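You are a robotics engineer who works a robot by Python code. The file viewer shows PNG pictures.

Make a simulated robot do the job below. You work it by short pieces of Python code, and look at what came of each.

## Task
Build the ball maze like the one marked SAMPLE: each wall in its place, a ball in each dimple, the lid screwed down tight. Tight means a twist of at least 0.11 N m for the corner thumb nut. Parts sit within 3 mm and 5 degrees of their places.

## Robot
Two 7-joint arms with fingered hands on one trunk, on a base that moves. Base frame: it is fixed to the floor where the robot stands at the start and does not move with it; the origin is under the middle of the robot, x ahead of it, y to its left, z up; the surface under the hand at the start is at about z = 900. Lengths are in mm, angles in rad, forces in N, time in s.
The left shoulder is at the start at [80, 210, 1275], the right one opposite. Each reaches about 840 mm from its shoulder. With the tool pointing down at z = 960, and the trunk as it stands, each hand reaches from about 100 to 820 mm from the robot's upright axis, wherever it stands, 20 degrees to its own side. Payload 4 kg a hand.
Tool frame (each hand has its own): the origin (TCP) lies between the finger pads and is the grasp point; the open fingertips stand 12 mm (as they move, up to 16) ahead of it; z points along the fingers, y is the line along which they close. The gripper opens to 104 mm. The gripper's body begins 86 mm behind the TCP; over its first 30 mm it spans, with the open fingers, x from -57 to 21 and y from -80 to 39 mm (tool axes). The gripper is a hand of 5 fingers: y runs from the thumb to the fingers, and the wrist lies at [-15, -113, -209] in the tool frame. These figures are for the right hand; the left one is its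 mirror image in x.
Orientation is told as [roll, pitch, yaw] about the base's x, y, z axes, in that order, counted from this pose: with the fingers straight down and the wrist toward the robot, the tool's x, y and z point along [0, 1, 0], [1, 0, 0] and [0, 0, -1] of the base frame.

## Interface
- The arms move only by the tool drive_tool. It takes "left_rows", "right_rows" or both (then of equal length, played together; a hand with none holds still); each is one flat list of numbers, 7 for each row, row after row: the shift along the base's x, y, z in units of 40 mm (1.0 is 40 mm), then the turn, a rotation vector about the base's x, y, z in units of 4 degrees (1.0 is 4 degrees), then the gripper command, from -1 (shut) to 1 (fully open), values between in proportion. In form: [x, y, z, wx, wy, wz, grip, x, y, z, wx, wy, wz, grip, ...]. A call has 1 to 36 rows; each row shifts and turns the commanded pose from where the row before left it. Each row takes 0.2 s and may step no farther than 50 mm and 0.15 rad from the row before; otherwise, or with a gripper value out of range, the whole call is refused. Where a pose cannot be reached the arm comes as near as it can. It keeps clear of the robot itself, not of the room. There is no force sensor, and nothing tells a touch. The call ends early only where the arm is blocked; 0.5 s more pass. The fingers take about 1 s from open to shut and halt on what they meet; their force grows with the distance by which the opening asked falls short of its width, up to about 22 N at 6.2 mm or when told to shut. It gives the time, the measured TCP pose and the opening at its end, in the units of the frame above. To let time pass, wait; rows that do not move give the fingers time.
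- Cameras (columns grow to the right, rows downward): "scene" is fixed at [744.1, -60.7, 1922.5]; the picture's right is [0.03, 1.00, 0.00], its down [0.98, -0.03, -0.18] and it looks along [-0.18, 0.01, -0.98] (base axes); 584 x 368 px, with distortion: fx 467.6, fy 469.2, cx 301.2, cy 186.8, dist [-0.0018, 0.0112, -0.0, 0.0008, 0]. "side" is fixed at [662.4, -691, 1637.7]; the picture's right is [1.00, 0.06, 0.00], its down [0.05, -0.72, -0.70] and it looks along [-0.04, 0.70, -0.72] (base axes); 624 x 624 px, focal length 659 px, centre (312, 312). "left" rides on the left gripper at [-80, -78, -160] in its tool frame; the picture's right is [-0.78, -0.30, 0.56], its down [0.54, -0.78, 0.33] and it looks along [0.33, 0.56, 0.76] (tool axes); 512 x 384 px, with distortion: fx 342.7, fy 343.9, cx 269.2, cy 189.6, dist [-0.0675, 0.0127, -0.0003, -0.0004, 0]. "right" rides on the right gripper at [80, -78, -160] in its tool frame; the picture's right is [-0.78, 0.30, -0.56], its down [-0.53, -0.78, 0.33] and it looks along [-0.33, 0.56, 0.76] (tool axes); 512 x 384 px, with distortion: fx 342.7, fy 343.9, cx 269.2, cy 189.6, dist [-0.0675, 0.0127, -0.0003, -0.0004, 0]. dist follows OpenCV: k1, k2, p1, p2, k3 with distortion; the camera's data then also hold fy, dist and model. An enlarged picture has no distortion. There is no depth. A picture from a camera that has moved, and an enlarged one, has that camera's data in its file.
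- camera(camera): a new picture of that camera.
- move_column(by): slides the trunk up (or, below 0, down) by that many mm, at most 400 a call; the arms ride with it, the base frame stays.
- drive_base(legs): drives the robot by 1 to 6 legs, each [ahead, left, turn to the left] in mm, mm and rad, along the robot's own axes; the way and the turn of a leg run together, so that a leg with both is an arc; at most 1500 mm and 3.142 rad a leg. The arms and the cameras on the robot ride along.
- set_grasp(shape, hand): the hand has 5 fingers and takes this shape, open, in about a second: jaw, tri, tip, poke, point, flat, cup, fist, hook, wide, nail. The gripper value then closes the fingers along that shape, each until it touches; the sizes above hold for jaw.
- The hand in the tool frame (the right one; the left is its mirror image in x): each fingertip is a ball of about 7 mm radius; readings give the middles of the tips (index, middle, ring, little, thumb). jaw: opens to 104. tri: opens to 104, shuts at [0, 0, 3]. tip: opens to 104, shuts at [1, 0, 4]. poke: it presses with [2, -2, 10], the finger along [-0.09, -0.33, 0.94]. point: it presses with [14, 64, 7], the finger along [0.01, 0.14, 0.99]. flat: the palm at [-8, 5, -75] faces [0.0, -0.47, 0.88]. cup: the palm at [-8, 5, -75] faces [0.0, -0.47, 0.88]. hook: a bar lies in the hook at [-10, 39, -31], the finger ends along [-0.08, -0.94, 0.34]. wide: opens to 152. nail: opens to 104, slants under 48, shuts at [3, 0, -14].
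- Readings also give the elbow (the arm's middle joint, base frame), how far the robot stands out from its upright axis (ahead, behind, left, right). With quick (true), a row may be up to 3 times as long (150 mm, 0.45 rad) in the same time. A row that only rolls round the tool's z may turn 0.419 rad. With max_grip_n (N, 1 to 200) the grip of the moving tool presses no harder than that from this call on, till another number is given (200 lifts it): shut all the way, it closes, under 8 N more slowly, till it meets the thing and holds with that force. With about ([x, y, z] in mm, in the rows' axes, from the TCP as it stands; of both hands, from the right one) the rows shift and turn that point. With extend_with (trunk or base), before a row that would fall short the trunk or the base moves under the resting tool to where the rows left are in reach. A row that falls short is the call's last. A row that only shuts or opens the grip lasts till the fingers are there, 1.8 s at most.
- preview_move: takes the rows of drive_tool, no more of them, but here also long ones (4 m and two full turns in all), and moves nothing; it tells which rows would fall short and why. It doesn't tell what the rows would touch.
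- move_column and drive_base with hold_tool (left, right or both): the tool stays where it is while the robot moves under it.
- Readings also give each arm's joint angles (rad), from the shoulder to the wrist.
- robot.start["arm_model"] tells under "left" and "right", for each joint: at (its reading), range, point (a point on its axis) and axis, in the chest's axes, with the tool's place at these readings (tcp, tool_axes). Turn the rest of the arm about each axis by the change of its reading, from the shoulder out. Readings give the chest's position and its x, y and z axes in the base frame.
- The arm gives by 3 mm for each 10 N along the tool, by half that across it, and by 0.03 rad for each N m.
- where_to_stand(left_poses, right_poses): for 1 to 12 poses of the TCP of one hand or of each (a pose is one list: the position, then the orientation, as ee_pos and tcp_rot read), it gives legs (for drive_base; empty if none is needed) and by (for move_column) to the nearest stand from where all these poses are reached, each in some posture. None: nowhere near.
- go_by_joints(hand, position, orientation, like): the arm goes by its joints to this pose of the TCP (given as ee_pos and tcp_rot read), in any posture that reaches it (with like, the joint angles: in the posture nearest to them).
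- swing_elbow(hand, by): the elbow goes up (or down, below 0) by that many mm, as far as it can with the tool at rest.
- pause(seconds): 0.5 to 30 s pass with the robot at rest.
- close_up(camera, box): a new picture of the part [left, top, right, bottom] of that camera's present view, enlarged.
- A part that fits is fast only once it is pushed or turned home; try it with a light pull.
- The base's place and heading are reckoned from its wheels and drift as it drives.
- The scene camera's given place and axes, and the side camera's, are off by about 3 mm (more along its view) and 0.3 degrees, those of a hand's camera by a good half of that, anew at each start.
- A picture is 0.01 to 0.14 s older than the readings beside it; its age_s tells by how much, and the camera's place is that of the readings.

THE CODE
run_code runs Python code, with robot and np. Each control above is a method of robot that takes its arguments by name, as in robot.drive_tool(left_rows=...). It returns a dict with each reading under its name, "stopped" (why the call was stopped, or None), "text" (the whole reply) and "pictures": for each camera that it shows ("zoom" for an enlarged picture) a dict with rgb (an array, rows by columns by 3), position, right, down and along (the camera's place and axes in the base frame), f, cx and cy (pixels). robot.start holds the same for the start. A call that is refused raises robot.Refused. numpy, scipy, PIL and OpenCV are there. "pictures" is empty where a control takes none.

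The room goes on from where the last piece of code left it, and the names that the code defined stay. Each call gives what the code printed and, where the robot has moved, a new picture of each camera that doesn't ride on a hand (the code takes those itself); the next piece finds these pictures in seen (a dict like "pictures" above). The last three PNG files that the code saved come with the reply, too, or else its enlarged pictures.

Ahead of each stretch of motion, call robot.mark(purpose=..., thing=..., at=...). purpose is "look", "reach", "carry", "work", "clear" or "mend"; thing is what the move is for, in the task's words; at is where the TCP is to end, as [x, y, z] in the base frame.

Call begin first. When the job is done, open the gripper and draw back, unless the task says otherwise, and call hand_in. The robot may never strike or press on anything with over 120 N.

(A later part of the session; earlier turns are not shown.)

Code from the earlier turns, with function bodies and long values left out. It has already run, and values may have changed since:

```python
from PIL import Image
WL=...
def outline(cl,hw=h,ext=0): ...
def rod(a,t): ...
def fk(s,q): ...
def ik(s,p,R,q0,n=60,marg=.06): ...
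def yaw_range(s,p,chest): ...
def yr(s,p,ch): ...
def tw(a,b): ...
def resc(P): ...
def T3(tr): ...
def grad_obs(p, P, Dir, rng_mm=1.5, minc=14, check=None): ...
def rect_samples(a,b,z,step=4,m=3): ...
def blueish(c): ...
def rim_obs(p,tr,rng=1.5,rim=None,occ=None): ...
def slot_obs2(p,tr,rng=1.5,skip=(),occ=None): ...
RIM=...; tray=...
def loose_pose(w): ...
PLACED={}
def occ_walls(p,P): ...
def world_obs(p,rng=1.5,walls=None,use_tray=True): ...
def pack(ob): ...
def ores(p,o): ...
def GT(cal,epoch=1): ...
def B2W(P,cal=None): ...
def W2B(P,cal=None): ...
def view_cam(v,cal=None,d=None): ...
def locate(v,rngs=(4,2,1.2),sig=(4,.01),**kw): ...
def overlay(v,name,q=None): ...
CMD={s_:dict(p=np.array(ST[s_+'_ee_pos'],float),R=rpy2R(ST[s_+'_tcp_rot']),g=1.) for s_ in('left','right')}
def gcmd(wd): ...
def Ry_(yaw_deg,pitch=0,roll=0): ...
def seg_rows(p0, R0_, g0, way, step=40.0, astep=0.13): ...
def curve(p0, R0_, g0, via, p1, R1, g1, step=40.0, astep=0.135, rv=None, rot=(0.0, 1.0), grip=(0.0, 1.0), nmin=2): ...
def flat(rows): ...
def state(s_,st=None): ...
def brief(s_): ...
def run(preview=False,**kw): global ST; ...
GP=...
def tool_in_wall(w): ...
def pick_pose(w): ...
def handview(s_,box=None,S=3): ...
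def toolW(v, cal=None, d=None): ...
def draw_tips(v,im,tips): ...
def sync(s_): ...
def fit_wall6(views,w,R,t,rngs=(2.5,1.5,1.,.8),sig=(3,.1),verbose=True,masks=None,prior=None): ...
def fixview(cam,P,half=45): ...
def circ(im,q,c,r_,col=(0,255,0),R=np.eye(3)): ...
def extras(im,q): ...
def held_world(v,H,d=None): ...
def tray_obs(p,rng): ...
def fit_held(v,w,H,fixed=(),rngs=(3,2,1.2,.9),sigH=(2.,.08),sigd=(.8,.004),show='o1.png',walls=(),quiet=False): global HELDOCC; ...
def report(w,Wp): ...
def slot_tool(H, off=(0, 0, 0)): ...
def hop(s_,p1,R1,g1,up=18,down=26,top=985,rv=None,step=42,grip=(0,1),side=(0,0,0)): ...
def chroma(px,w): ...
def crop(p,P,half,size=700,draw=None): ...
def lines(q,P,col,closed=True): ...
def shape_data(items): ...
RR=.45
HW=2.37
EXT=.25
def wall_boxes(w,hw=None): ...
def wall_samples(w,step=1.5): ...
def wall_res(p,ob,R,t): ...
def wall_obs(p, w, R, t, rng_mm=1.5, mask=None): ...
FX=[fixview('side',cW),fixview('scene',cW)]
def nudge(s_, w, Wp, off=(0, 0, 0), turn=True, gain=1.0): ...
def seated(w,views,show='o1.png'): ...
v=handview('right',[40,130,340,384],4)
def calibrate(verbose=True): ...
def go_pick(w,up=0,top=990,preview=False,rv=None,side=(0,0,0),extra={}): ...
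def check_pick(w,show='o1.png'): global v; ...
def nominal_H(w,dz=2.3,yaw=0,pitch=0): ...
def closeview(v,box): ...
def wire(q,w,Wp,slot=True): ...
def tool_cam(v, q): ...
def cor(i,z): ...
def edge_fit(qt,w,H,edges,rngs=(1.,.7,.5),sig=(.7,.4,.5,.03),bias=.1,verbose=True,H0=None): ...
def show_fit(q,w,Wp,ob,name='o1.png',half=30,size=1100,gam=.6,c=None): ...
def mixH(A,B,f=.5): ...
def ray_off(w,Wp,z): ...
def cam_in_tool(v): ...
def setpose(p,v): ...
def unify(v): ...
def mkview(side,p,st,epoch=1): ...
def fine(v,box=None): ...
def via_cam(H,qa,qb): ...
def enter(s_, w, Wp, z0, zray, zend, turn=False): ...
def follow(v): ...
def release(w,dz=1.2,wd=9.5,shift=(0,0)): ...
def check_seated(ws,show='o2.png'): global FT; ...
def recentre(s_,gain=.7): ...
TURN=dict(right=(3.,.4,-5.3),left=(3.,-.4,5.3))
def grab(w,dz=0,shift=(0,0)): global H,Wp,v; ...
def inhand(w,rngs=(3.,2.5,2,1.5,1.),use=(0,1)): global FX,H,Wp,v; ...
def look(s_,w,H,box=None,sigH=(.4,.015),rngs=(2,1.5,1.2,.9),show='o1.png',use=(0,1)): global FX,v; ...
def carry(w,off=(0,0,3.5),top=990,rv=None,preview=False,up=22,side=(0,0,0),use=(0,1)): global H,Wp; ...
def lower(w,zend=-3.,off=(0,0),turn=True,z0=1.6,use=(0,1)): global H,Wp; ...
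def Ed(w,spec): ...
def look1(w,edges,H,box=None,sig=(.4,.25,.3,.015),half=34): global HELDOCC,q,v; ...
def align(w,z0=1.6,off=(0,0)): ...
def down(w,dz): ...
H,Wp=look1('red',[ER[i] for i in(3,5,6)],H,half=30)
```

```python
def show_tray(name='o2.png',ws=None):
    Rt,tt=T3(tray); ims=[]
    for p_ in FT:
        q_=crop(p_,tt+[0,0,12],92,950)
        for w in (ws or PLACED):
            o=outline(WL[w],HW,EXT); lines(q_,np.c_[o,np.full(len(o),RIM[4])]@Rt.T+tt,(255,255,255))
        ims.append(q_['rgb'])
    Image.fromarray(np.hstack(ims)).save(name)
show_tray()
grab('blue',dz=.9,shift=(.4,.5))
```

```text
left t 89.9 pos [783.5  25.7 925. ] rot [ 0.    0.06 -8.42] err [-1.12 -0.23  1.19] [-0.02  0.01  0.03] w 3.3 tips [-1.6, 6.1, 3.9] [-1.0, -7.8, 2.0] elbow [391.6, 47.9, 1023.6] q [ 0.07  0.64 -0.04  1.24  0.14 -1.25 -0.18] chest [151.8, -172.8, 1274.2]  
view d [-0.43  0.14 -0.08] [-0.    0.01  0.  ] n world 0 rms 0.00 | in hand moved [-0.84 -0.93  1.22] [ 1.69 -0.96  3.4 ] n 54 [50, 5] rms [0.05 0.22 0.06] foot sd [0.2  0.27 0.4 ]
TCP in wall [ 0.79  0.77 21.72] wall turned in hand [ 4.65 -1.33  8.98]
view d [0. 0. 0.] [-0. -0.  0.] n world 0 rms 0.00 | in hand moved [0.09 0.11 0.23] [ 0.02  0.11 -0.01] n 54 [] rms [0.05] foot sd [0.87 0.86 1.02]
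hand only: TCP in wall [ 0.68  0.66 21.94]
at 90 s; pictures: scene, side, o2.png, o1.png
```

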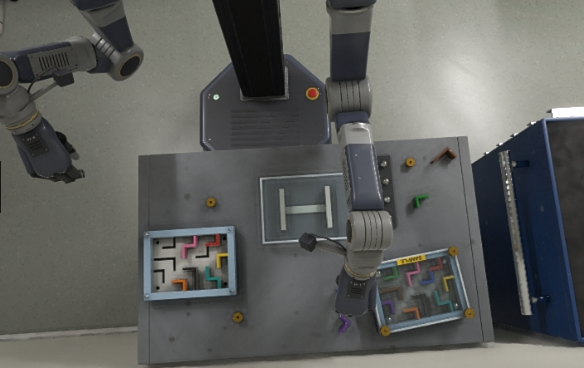

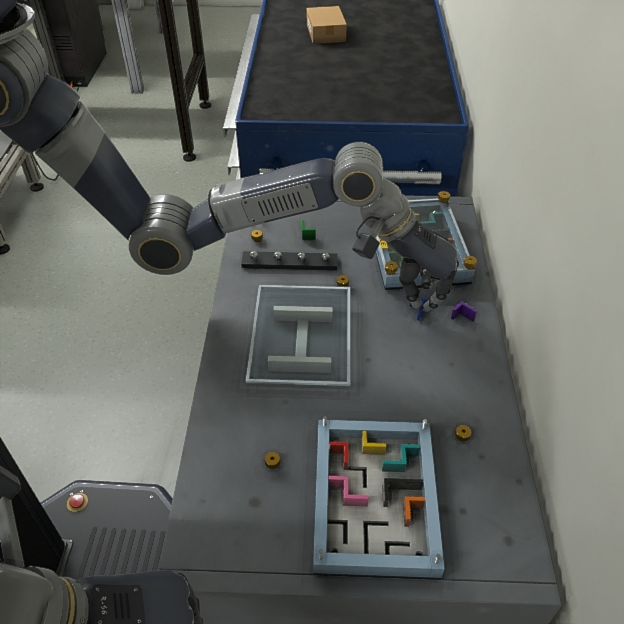

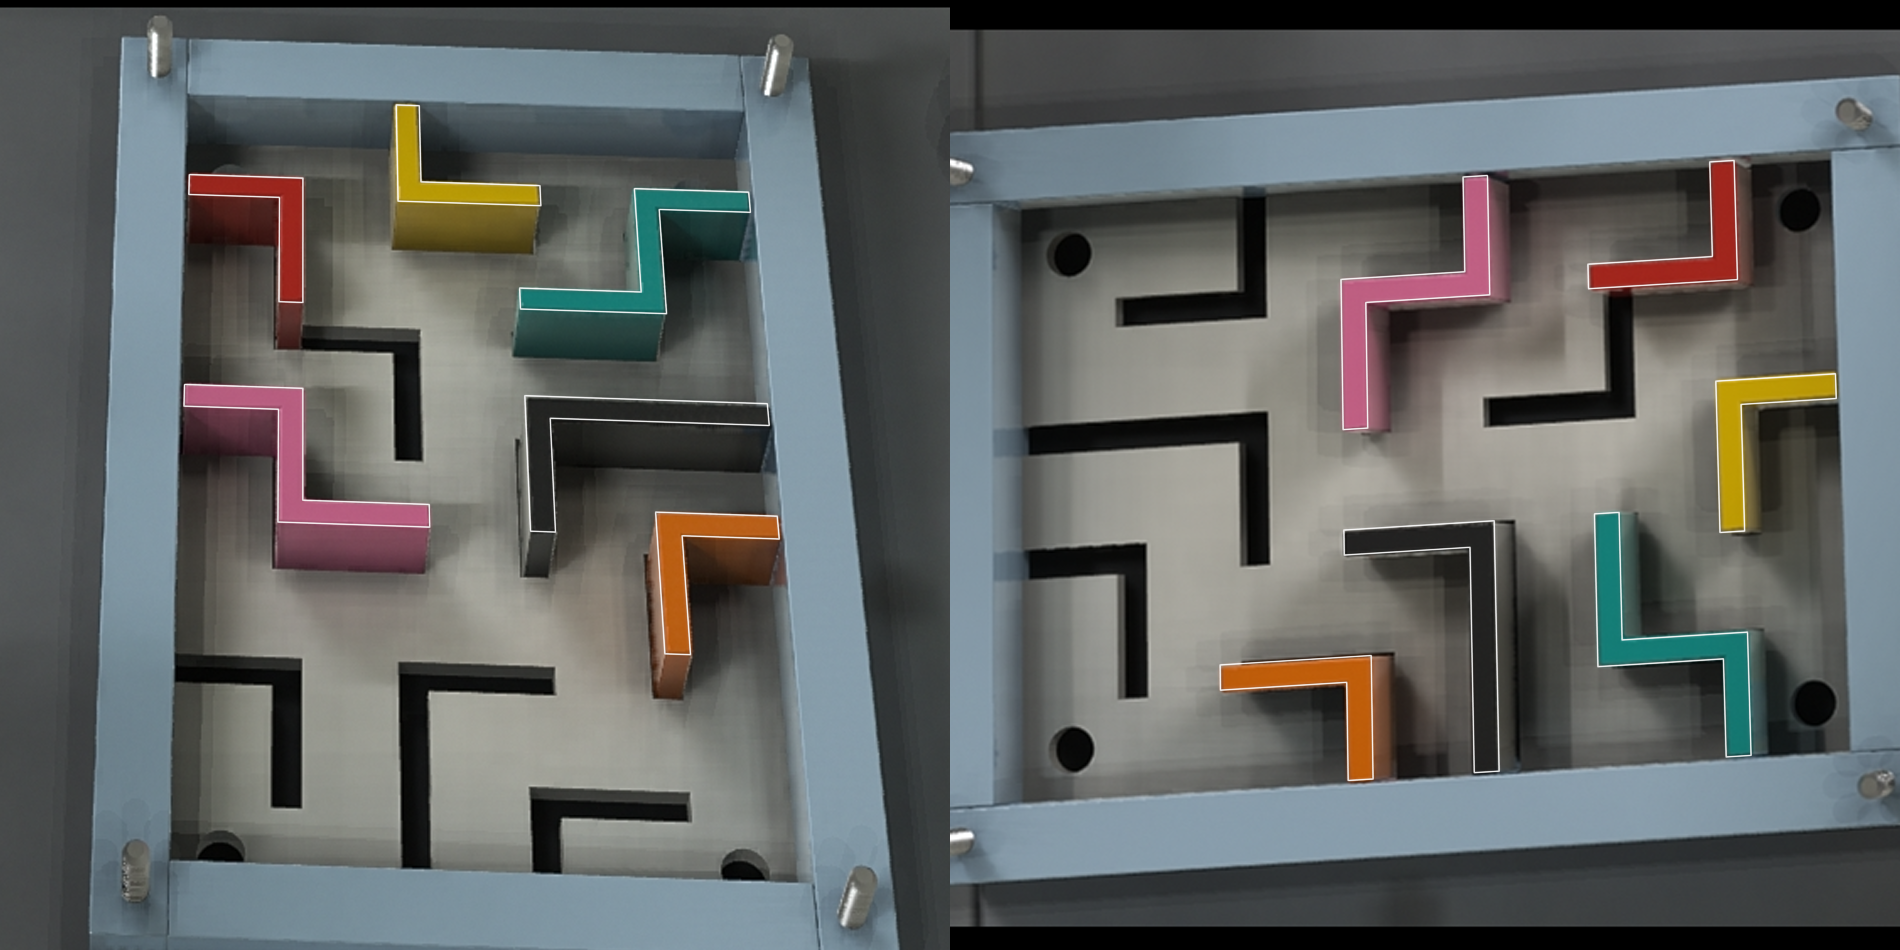

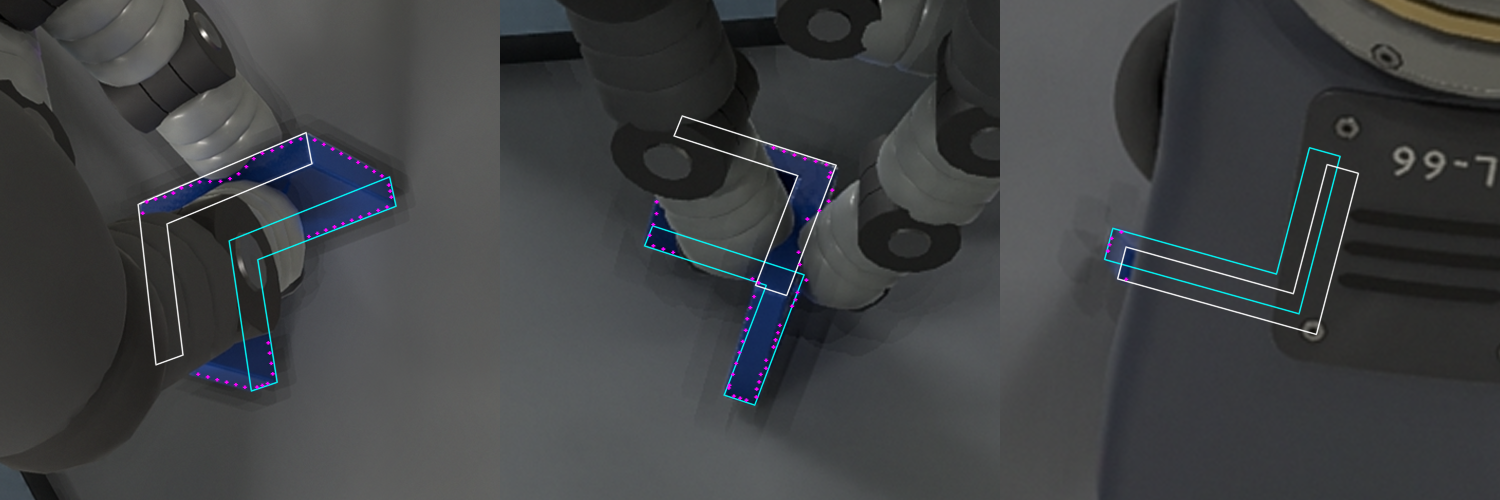

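```python
carry('blue',(1.8,0,3.8),up=26,top=1000)
```

```text
left t 93.6 pos [ 701.2 -270.2  939.4] rot [ 1.09 -4.58 10.14] err [1.38 0.01 0.78] [ 0.05  0.13 -0.3 ] w 3.9 tips [-0.9, 6.1, 4.0] [-0.2, -9.2, 1.8] elbow [383.6, -64.0, 1036.8] q [-0.61  0.73 -0.26  1.13 -0.44 -1.45  0.97] chest [151.3, -173.4, 1275.0]  
view d [-0.82  0.07 -0.7 ] [0.   0.06 0.01] n world 141 rms 0.03 | in hand moved [ 0.4  -0.13  0.43] [-0.86 -0.03 -1.76] n 40 [49, 0] rms [0.16 0.29 0.  ] foot sd [0.14 0.17 0.22]
blue against slot: turn [ 0.   -0.74  1.53] foot offsets [[3.3, 0.11, 3.93], [2.6, 0.1, 3.93], [2.61, -0.44, 3.66]]
true minus command [ 1.07 -0.23  0.57] [ 0.03  0.16 -0.21]
at 94 s; pictures: scene, side, o1.png
```

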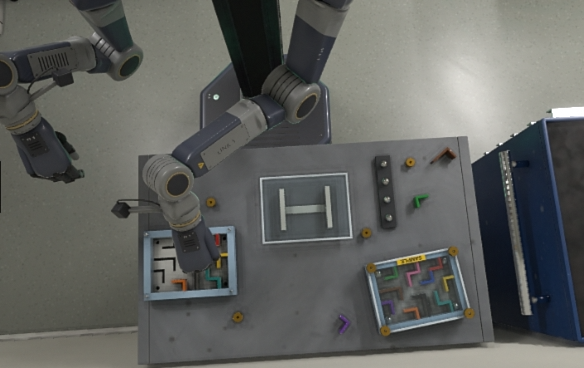

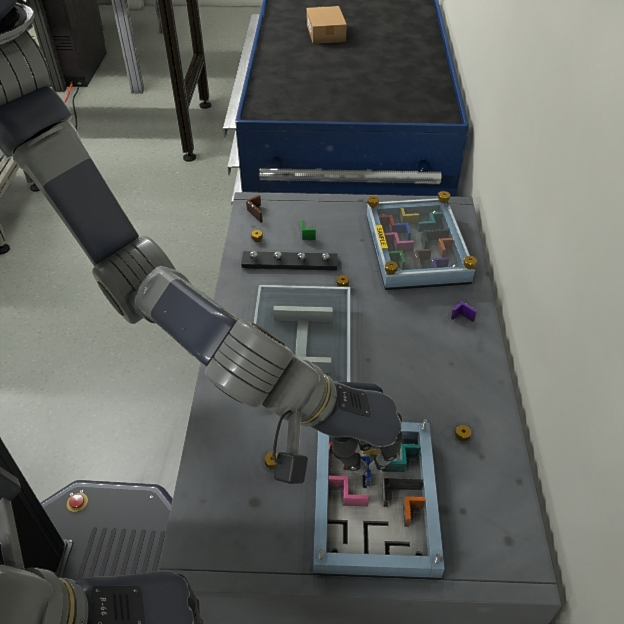

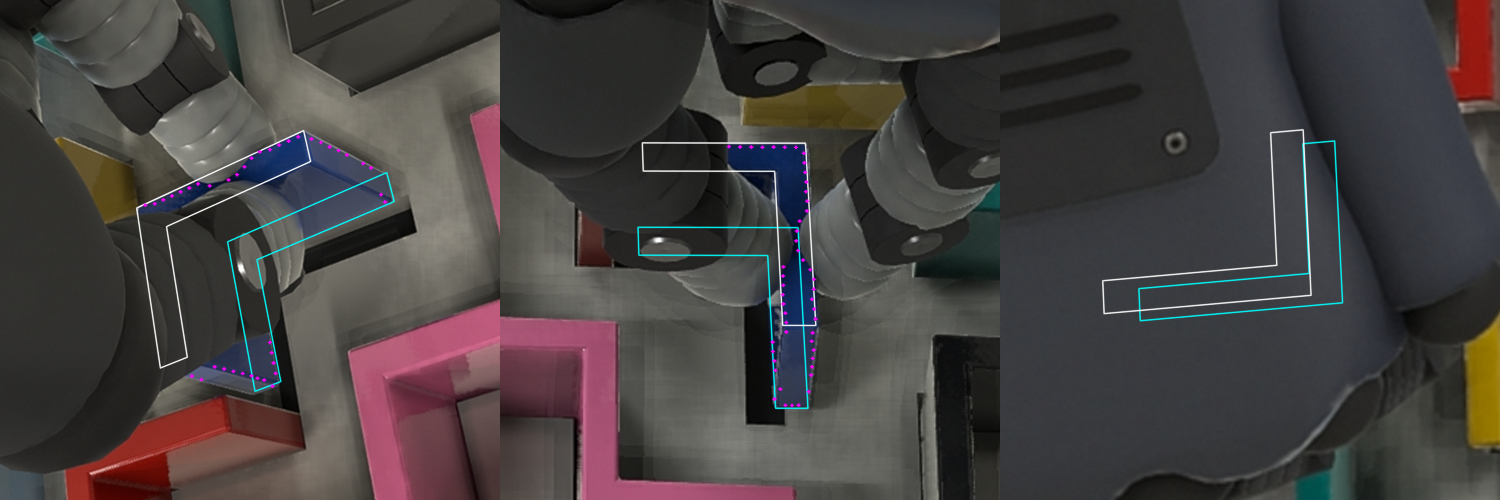

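```python
align('blue',1.5); H,Wp=look('left','blue',H,use=(0,),show='o2.png')
print(outline(WL['blue'],HW-RR,EXT-RR))
q=fine(v,[208,200,368,360]); show_fit(q,'blue',Wp,[],half=28,gam=.7,size=900)
```

```text
left t 94.3 pos [ 697.3 -271.3  936.4] rot [ 1.2  -4.01  8.88] err [ 0.13 -0.89  0.22] [ 0.09 -0.03 -0.03] w 3.6 tips [-2.2, 6.0, 4.1] [-0.2, -9.2, 1.8] elbow [382.1, -66.1, 1041.3] q [-0.61  0.72 -0.26  1.14 -0.43 -1.45  0.95] chest [151.3, -173.3, 1275.0]  
view d [0.55 0.42 0.23] [ 0.01 -0.06 -0.04] n world 127 rms 0.03 | in hand moved [-0.03  0.18  0.48] [ 0.86  0.24 -1.45] n 36 [43] rms [0.14 0.26] foot sd [0.15 0.18 0.27]
blue against slot: turn [0.08 0.62 1.65] foot offsets [[0.36, 0.52, 1.0], [-0.39, 0.51, 1.04], [-0.39, -0.08, 1.26]]
true minus command [0.99 0.29 0.54] [ 0.08 -0.06 -0.04]
[[-10.08   9.95]
 [-10.08  37.92]
 [-32.3   37.92]
 [-32.3   34.08]
 [-13.92  34.08]
 [-13.92   9.95]]
at 94 s; pictures: scene, side, o2.png, o1.png
```

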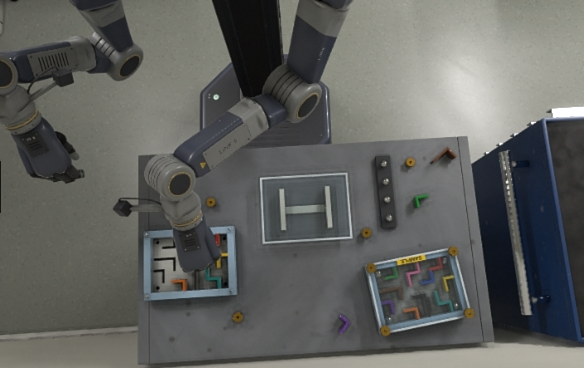

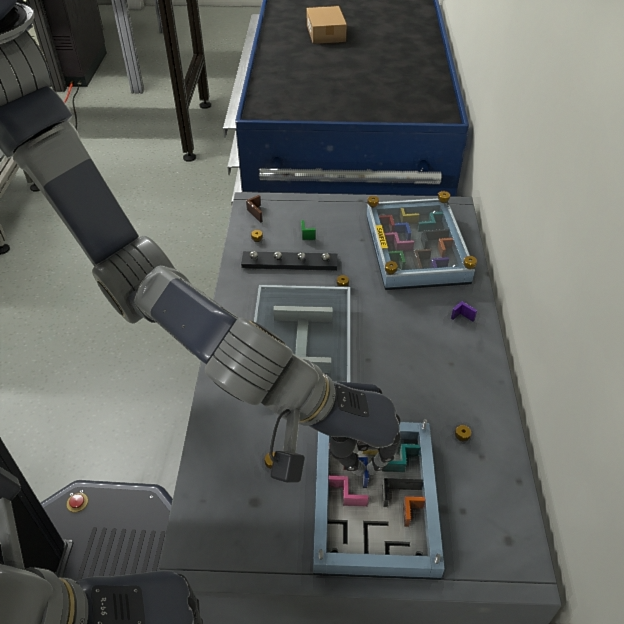

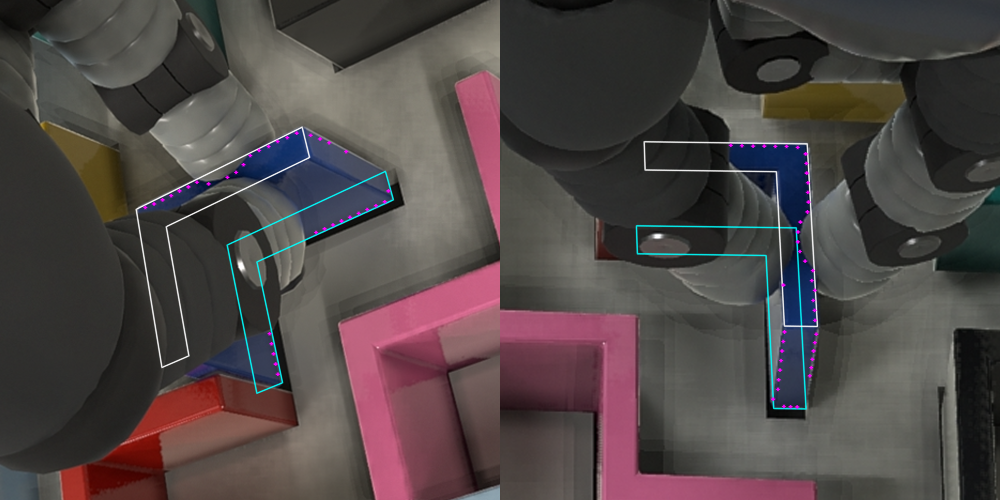

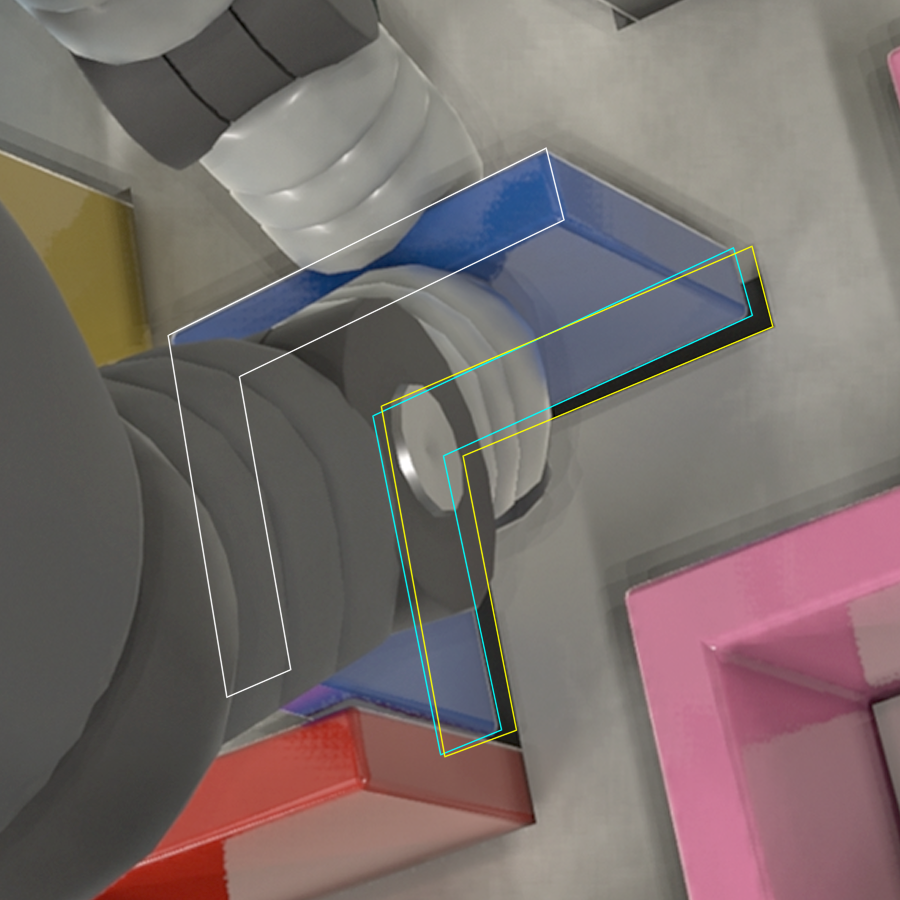

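```python
EBl=Ed('blue',[('t',0,1,.03,.17),('t',0,1,.68,.95),('v',0,0,.1,.9),('b',0,5,.25,.8),('b',5,4,.05,.6),('b',4,3,.62,.93)])
for sg in((3,3,3,.06),(.3,.3,.3,.015)):
    Hn,ob=edge_fit(tool_cam(v,q),'blue',H,EBl,sig=sg,bias=0.); Wn=held_world(v,Hn); report('blue',Wn)
show_fit(q,'blue',Wn,ob,half=28,gam=.7,size=900)
```

```text
in hand moved [-0.14 -0.11 -0.34] [ 0.61 -0.44  0.09] n 48 rms 0.04 sd [0.48 0.62 1.3 ]
blue against slot: turn [-0.42  1.18  1.53] foot offsets [[0.05, 0.19, 1.47], [-0.66, 0.18, 1.28], [-0.65, -0.36, 1.71]]
in hand moved [-0.06  0.03 -0.01] [ 0.59 -0.14 -0.  ] n 48 rms 0.04 sd [0.12 0.13 0.26]
blue against slot: turn [-0.13  1.19  1.65] foot offsets [[0.22, 0.39, 1.08], [-0.54, 0.38, 1.02], [-0.53, -0.21, 1.45]]
at 94 s; pictures: o1.png
```

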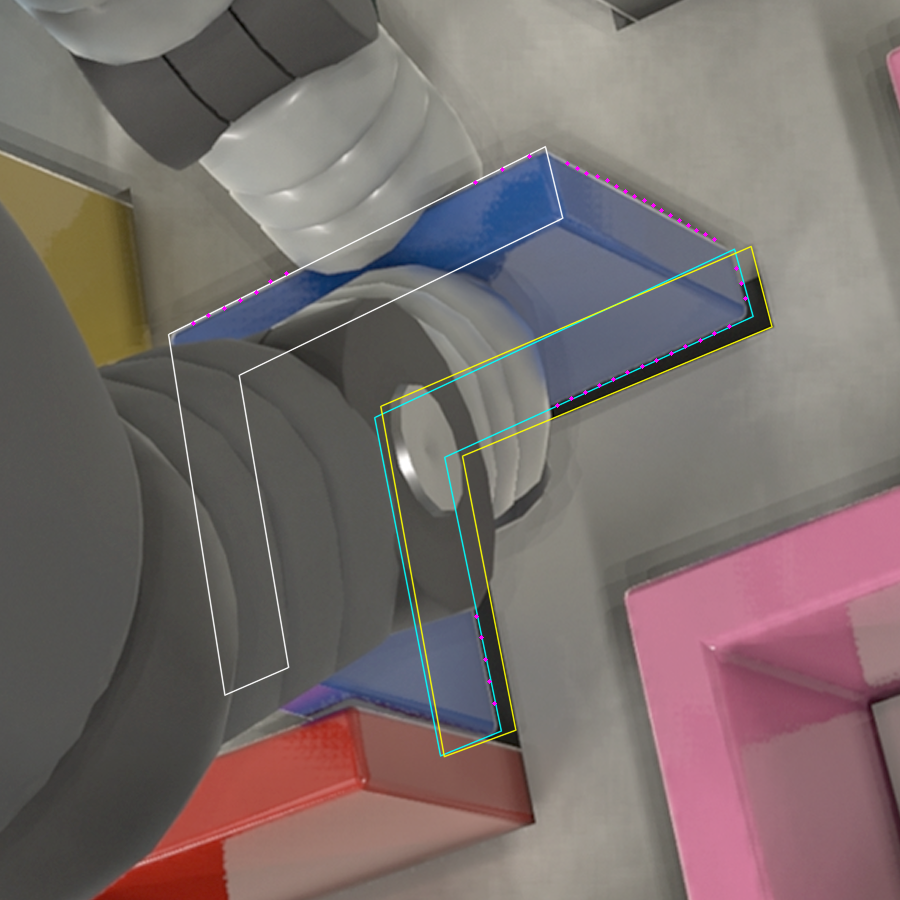

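```python
H=mixH(H,Hn,.5); Wp=held_world(v,H)
lower('blue',zend=-3.2,z0=1.2,off=(.1,0),use=(0,))
```

```text
left t 95.8 pos [ 697.  -270.7  931.6] rot [ 1.15 -4.87  7.39] err [-0.03  0.2  -0.36] [0.11 0.01 0.13] w 3.6 tips [-2.2, 6.0, 4.1] [-0.2, -9.2, 1.8] elbow [381.3, -58.1, 1034.5] q [-0.6   0.7  -0.26  1.16 -0.43 -1.42  0.94] chest [151.3, -173.4, 1275.0]  
view d [0.3  0.93 0.48] [-0.05 -0.1  -0.04] n world 110 rms 0.02 | in hand moved [0.09 0.04 0.07] [ 0.45 -0.13 -0.33] n 21 [30] rms [0.04 0.14] foot sd [0.31 0.28 0.31]
blue against slot: turn [-0.21  0.36  0.49] foot offsets [[-0.13, 0.5, -3.42], [-0.36, 0.5, -3.52], [-0.36, 0.32, -3.39]]
true minus command [0.7  0.77 0.33] [ 0.07 -0.13  0.13]
at 96 s; pictures: scene, side, o1.png
```

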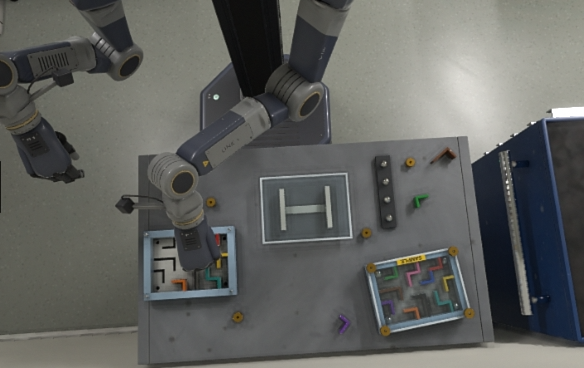

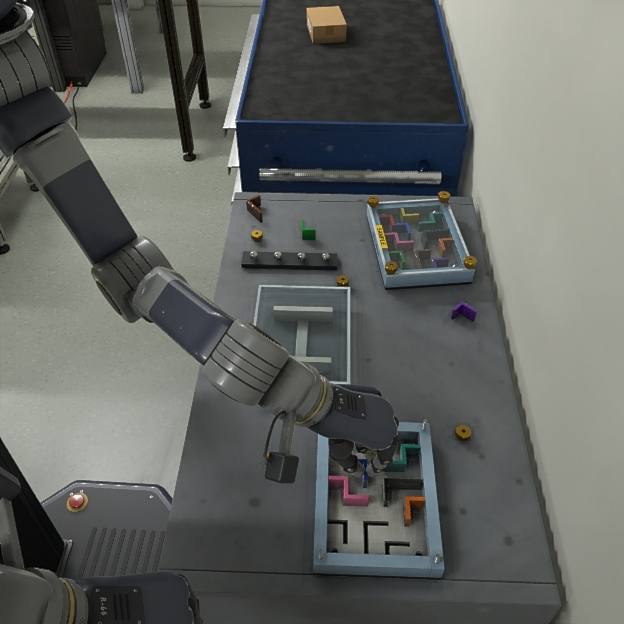

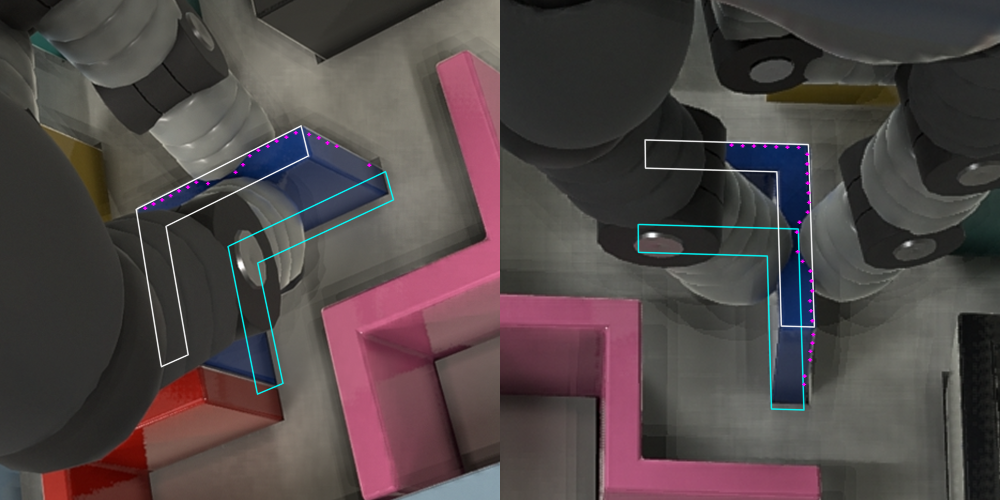

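```python
GP['purple']=('left',(12,-71.3),0)
release('blue',.6); recentre('left')
c=CMD['left']; pt=W2B(np.r_[tw(12,-71.3),931]); run(left=[(pt+[0,0,40],Ry_(9,-4,1),-1),(pt,Ry_(9,-4,1),-1)],preview=True)
go_pick('purple',top=1000,preview=True);
```

```text
left t 97.9 pos [ 698.3 -271.5  960.1] rot [ 1.15 -4.87  7.39] err [ 1.27 -0.6   0.74] [0.11 0.01 0.13] w 8.5 tips [-0.6, 12.2, 4.3] [0.2, -12.8, 3.4] elbow [384.9, -63.5, 1040.9] q [-0.6   0.74 -0.26  1.2  -0.42 -1.48  0.9 ] chest [151.3, -173.4, 1275.0]  
4 rows: every row is in reach
left fingertips at the last pose, as now bent (base frame): [[736.0, -364.0, 928.0], [715.0, -359.0, 979.0], [709.0, -343.0, 987.0], [705.0, -333.0, 993.0], [711.0, -367.0, 927.0]]
13 rows: every row is in reach
left fingertips at the last pose, as now bent (base frame): [[844.0, 17.0, 920.0], [838.0, 34.0, 972.0], [847.0, 49.0, 980.0], [853.0, 59.0, 986.0], [826.0, 34.0, 921.0]]
at 98 s; pictures: scene, side
```

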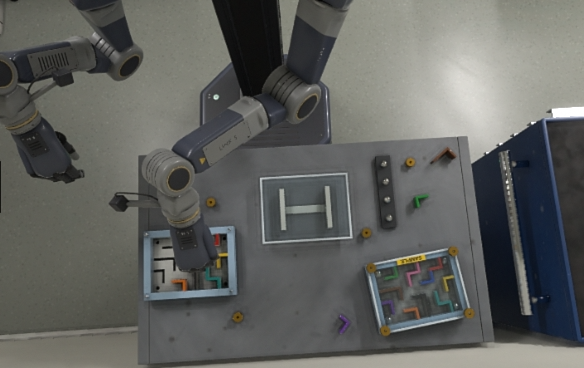

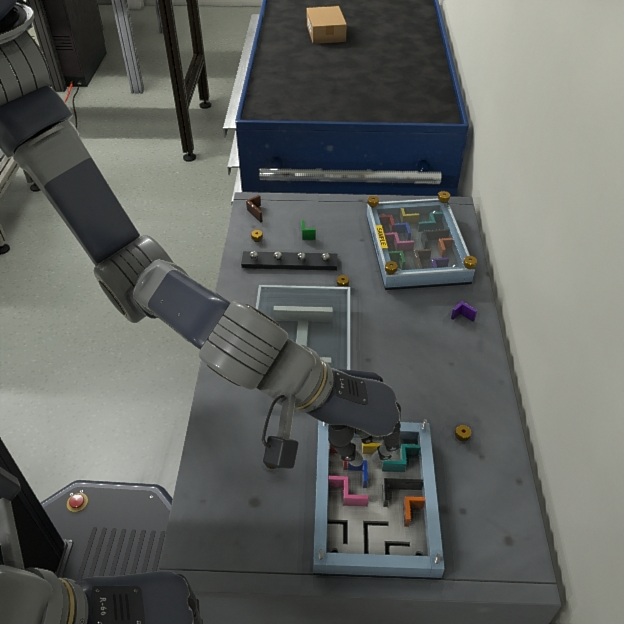

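```python
go_pick('purple',top=1000); check_pick('purple'); follow(v); check_seated(['blue'])
```

```text
left t 101.4 pos [835.7  25.2 923.8] rot [  0.06   0.23 -40.85] err [-0.3  -1.14 -0.18] [ 0.15  0.09 -0.  ] w 15.2 tips [-0.4, 15.6, 3.9] [0.0, -16.2, 3.3] elbow [462.9, 75.5, 1090.8] q [ 0.16  0.97 -0.05  0.68  0.54 -1.23 -0.9 ] chest [152.4, -172.2, 1274.2]  
left d [ 0.34  0.65 -1.37] [-0.02 -0.02  0.  ] sd 0.15 {'purple': 52} out 2
TCP off its aim, tool axes [0.35 0.64 1.81]
true minus command [ 0.71 -0.15 -1.81] [ 0.05  0.12 -0.01]
blue against slot: turn [0.14 0.04 0.03] foot offsets [[-0.31, -0.49, -4.22], [-0.32, -0.49, -4.15], [-0.32, -0.5, -4.14]]
  top over rim [0.35 0.41 0.43] [46, 34]
at 101 s; pictures: scene, side, o1.png, o2.png
```

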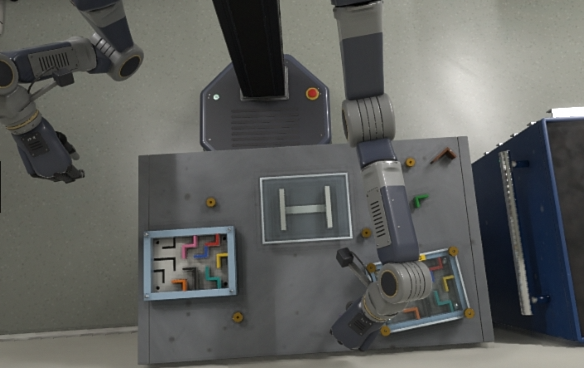

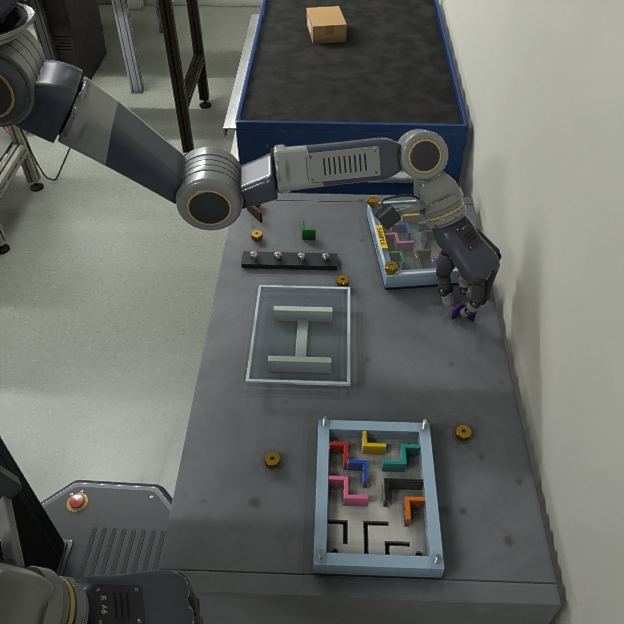

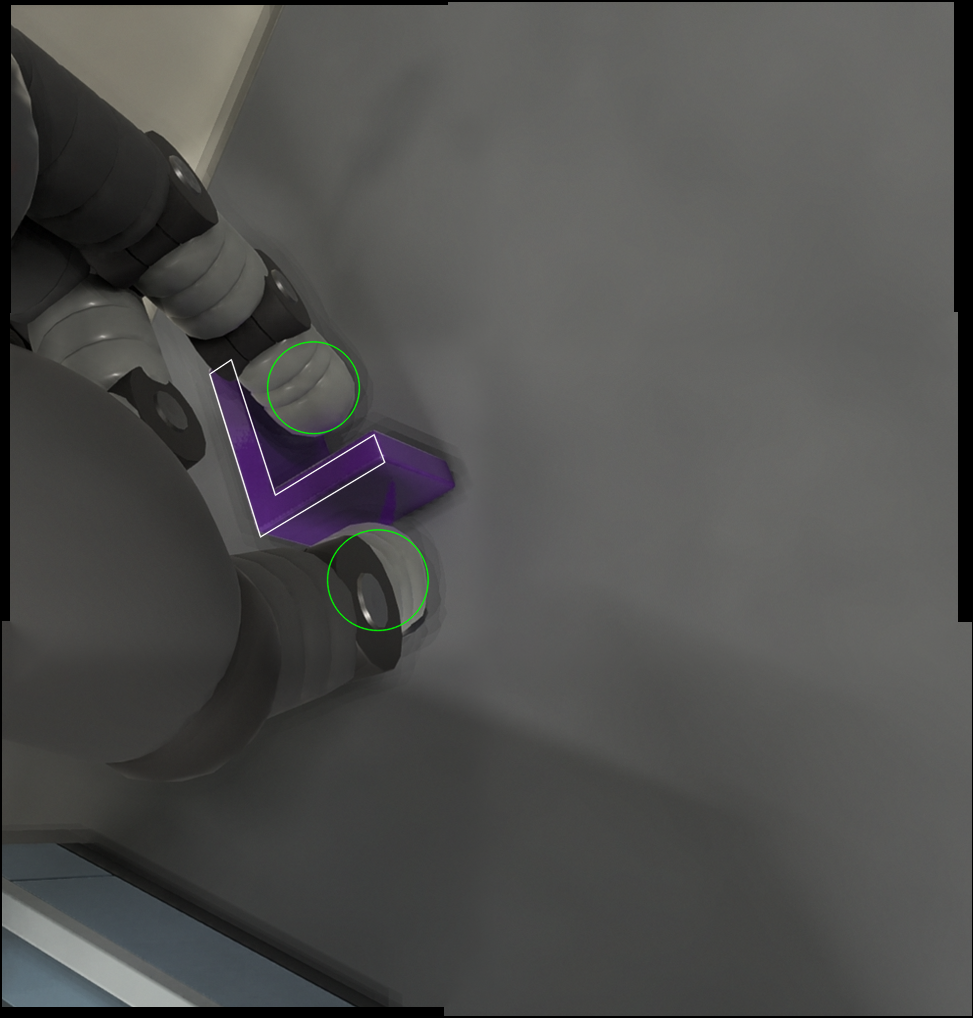

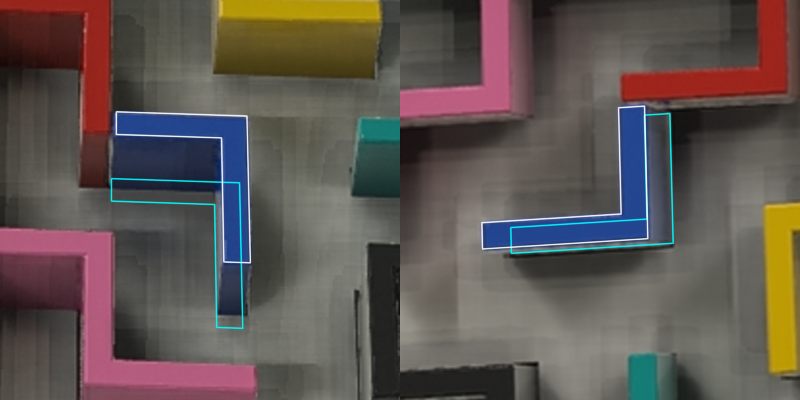

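```python
TURN['left']=(3.2,-1,6.5)
grab('purple',dz=.7,shift=(-.3,0))
```

```text
left t 103.1 pos [835.2  24.9 924. ] rot [  0.06   0.23 -40.85] err [-1.1  -1.11  0.59] [0.11 0.01 0.01] w 2.2 tips [-0.7, 8.0, 3.9] [0.4, -6.6, 2.4] elbow [460.0, 75.3, 1089.8] q [ 0.16  0.97 -0.05  0.69  0.54 -1.23 -0.9 ] chest [152.4, -172.2, 1274.2]  
view d [-0.1   0.15  0.03] [0.01 0.01 0.01] n world 0 rms 0.00 | in hand moved [-0.22  0.3   0.28] [ 0.55  2.02 -3.13] n 30 [59, 4] rms [0.08 0.1  0.08] foot sd [0.21 0.29 0.42]
TCP in wall [ 0.04  0.31 20.24] wall turned in hand [3.72 0.94 3.3 ]
view d [0. 0. 0.] [0. 0. 0.] n world 0 rms 0.00 | in hand moved [0.06 0.08 0.08] [-0.24 -0.06  0.69] n 30 [] rms [0.07] foot sd [1.12 0.85 1.51]
hand only: TCP in wall [-0.03  0.24 20.32]
at 103 s; pictures: scene, side, o1.png
```

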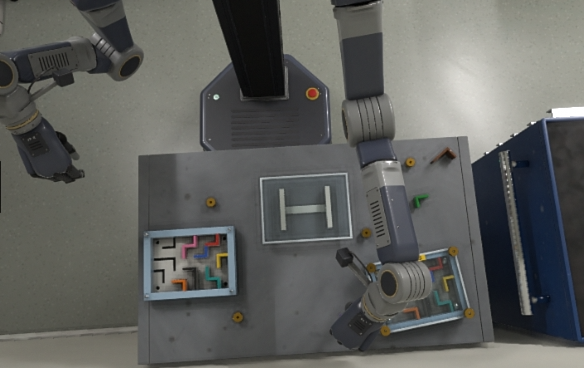

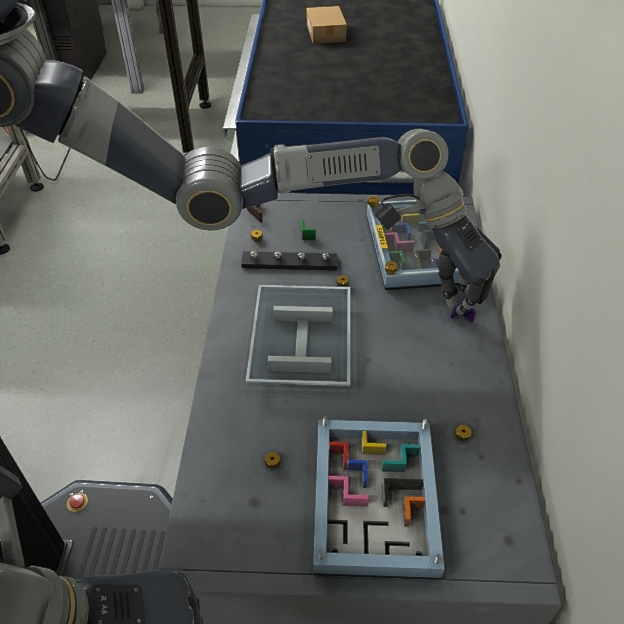

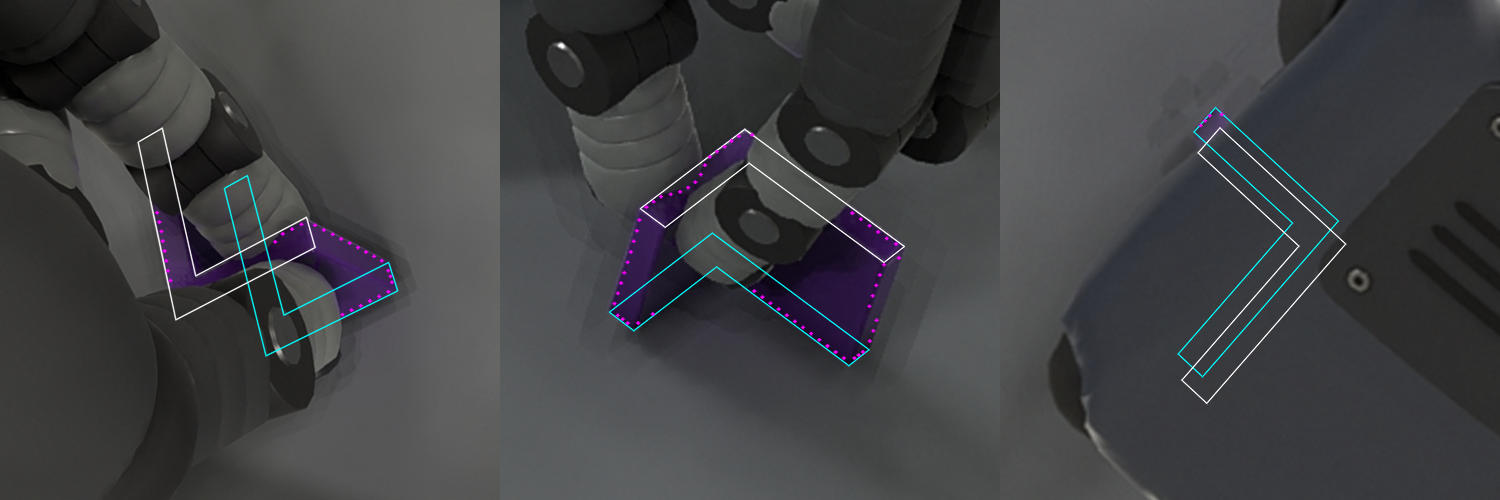

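```python
carry('purple',(0,1.6,3.8),up=26,top=1000)
```

```text
left t 107.1 pos [ 722.9 -363.8  938.2] rot [-0.74 -3.67  4.87] err [-0.81 -1.03  1.16] [0.25 0.   0.04] w 1.9 tips [-0.7, 8.0, 3.9] [0.5, -6.2, 2.9] elbow [413.0, -120.1, 1096.4] q [-0.73  0.99 -0.27  0.68 -0.37 -1.26  1.06] chest [151.5, -174.1, 1274.8]  
view d [ 0.45 -0.17 -0.5 ] [0.09 0.08 0.01] n world 71 rms 0.03 | in hand moved [0.26 0.72 0.64] [-1.57 -0.01  1.07] n 17 [31, 0] rms [0.34 0.37 0.  ] foot sd [0.24 0.31 0.39]
purple against slot: turn [ 0.47 -1.45 -1.02] foot offsets [[1.43, 0.49, 5.09], [1.44, 0.96, 4.43], [1.08, 0.97, 4.26]]
true minus command [ 0.13 -1.09  1.14] [0.32 0.14 0.03]
at 107 s; pictures: scene, side, o1.png
```

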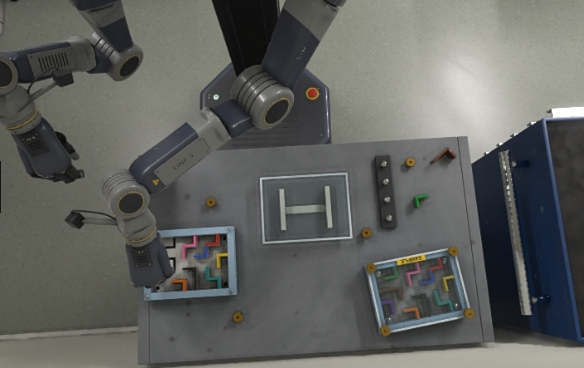

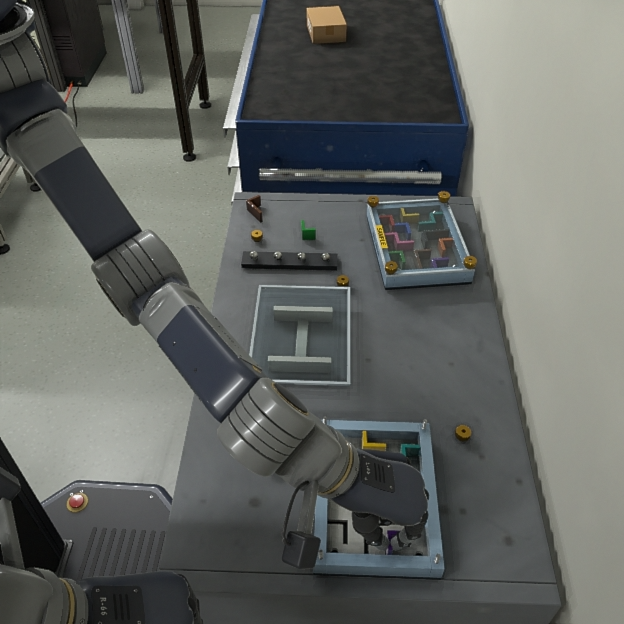

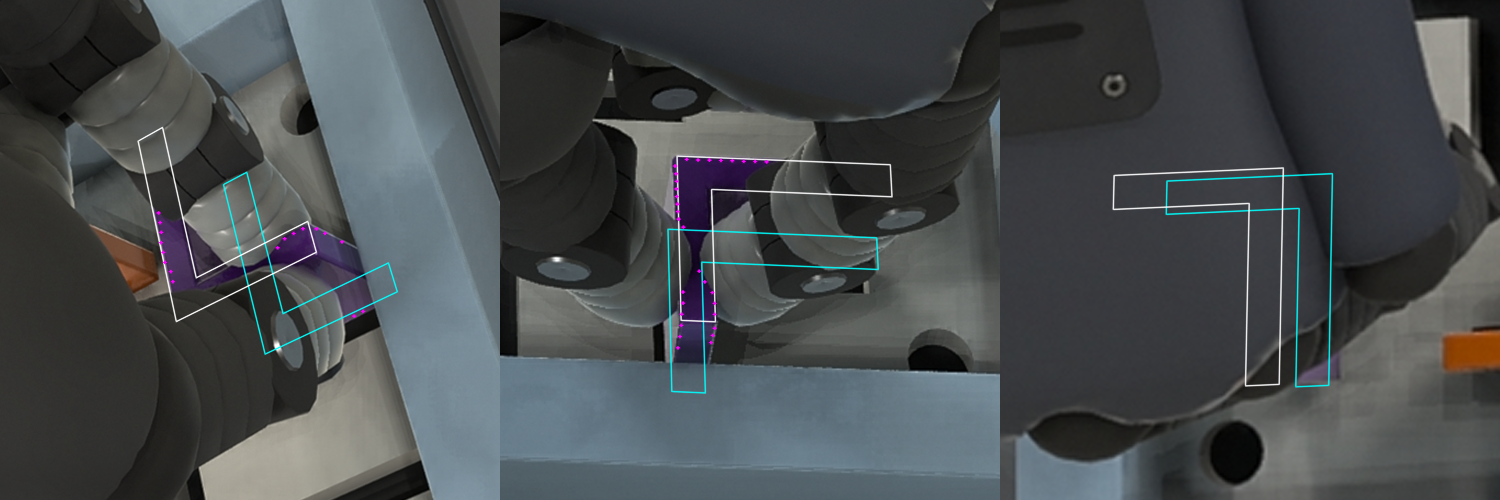

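```python
print(outline(WL['purple'],HW-RR,EXT-RR))
q=fine(v,[208,200,368,360]); ims=[]
for p_,c_,hf in((q,[16,-68,12],22),(FX[0],[20,-68,12],22),(FX[1],[34,-60,8],12)):
    q2=crop(p_,Wp[0]@c_+Wp[1],hf,800); q2['rgb']=(255*(q2['rgb']/255.)**.65).astype(np.uint8); raw=q2['rgb'].copy(); wire(q2,'purple',Wp); ims.append((raw,q2['rgb']))
Image.fromarray(np.hstack([a for a,b in ims])).save('o1.png'); Image.fromarray(np.hstack([b for a,b in ims])).save('o2.png')
```

```text
[[ 38.05 -58.08]
 [ 10.08 -58.08]
 [ 10.08 -80.3 ]
 [ 13.92 -80.3 ]
 [ 13.92 -61.92]
 [ 38.05 -61.92]]
at 107 s; pictures: none, as the robot has not moved
```

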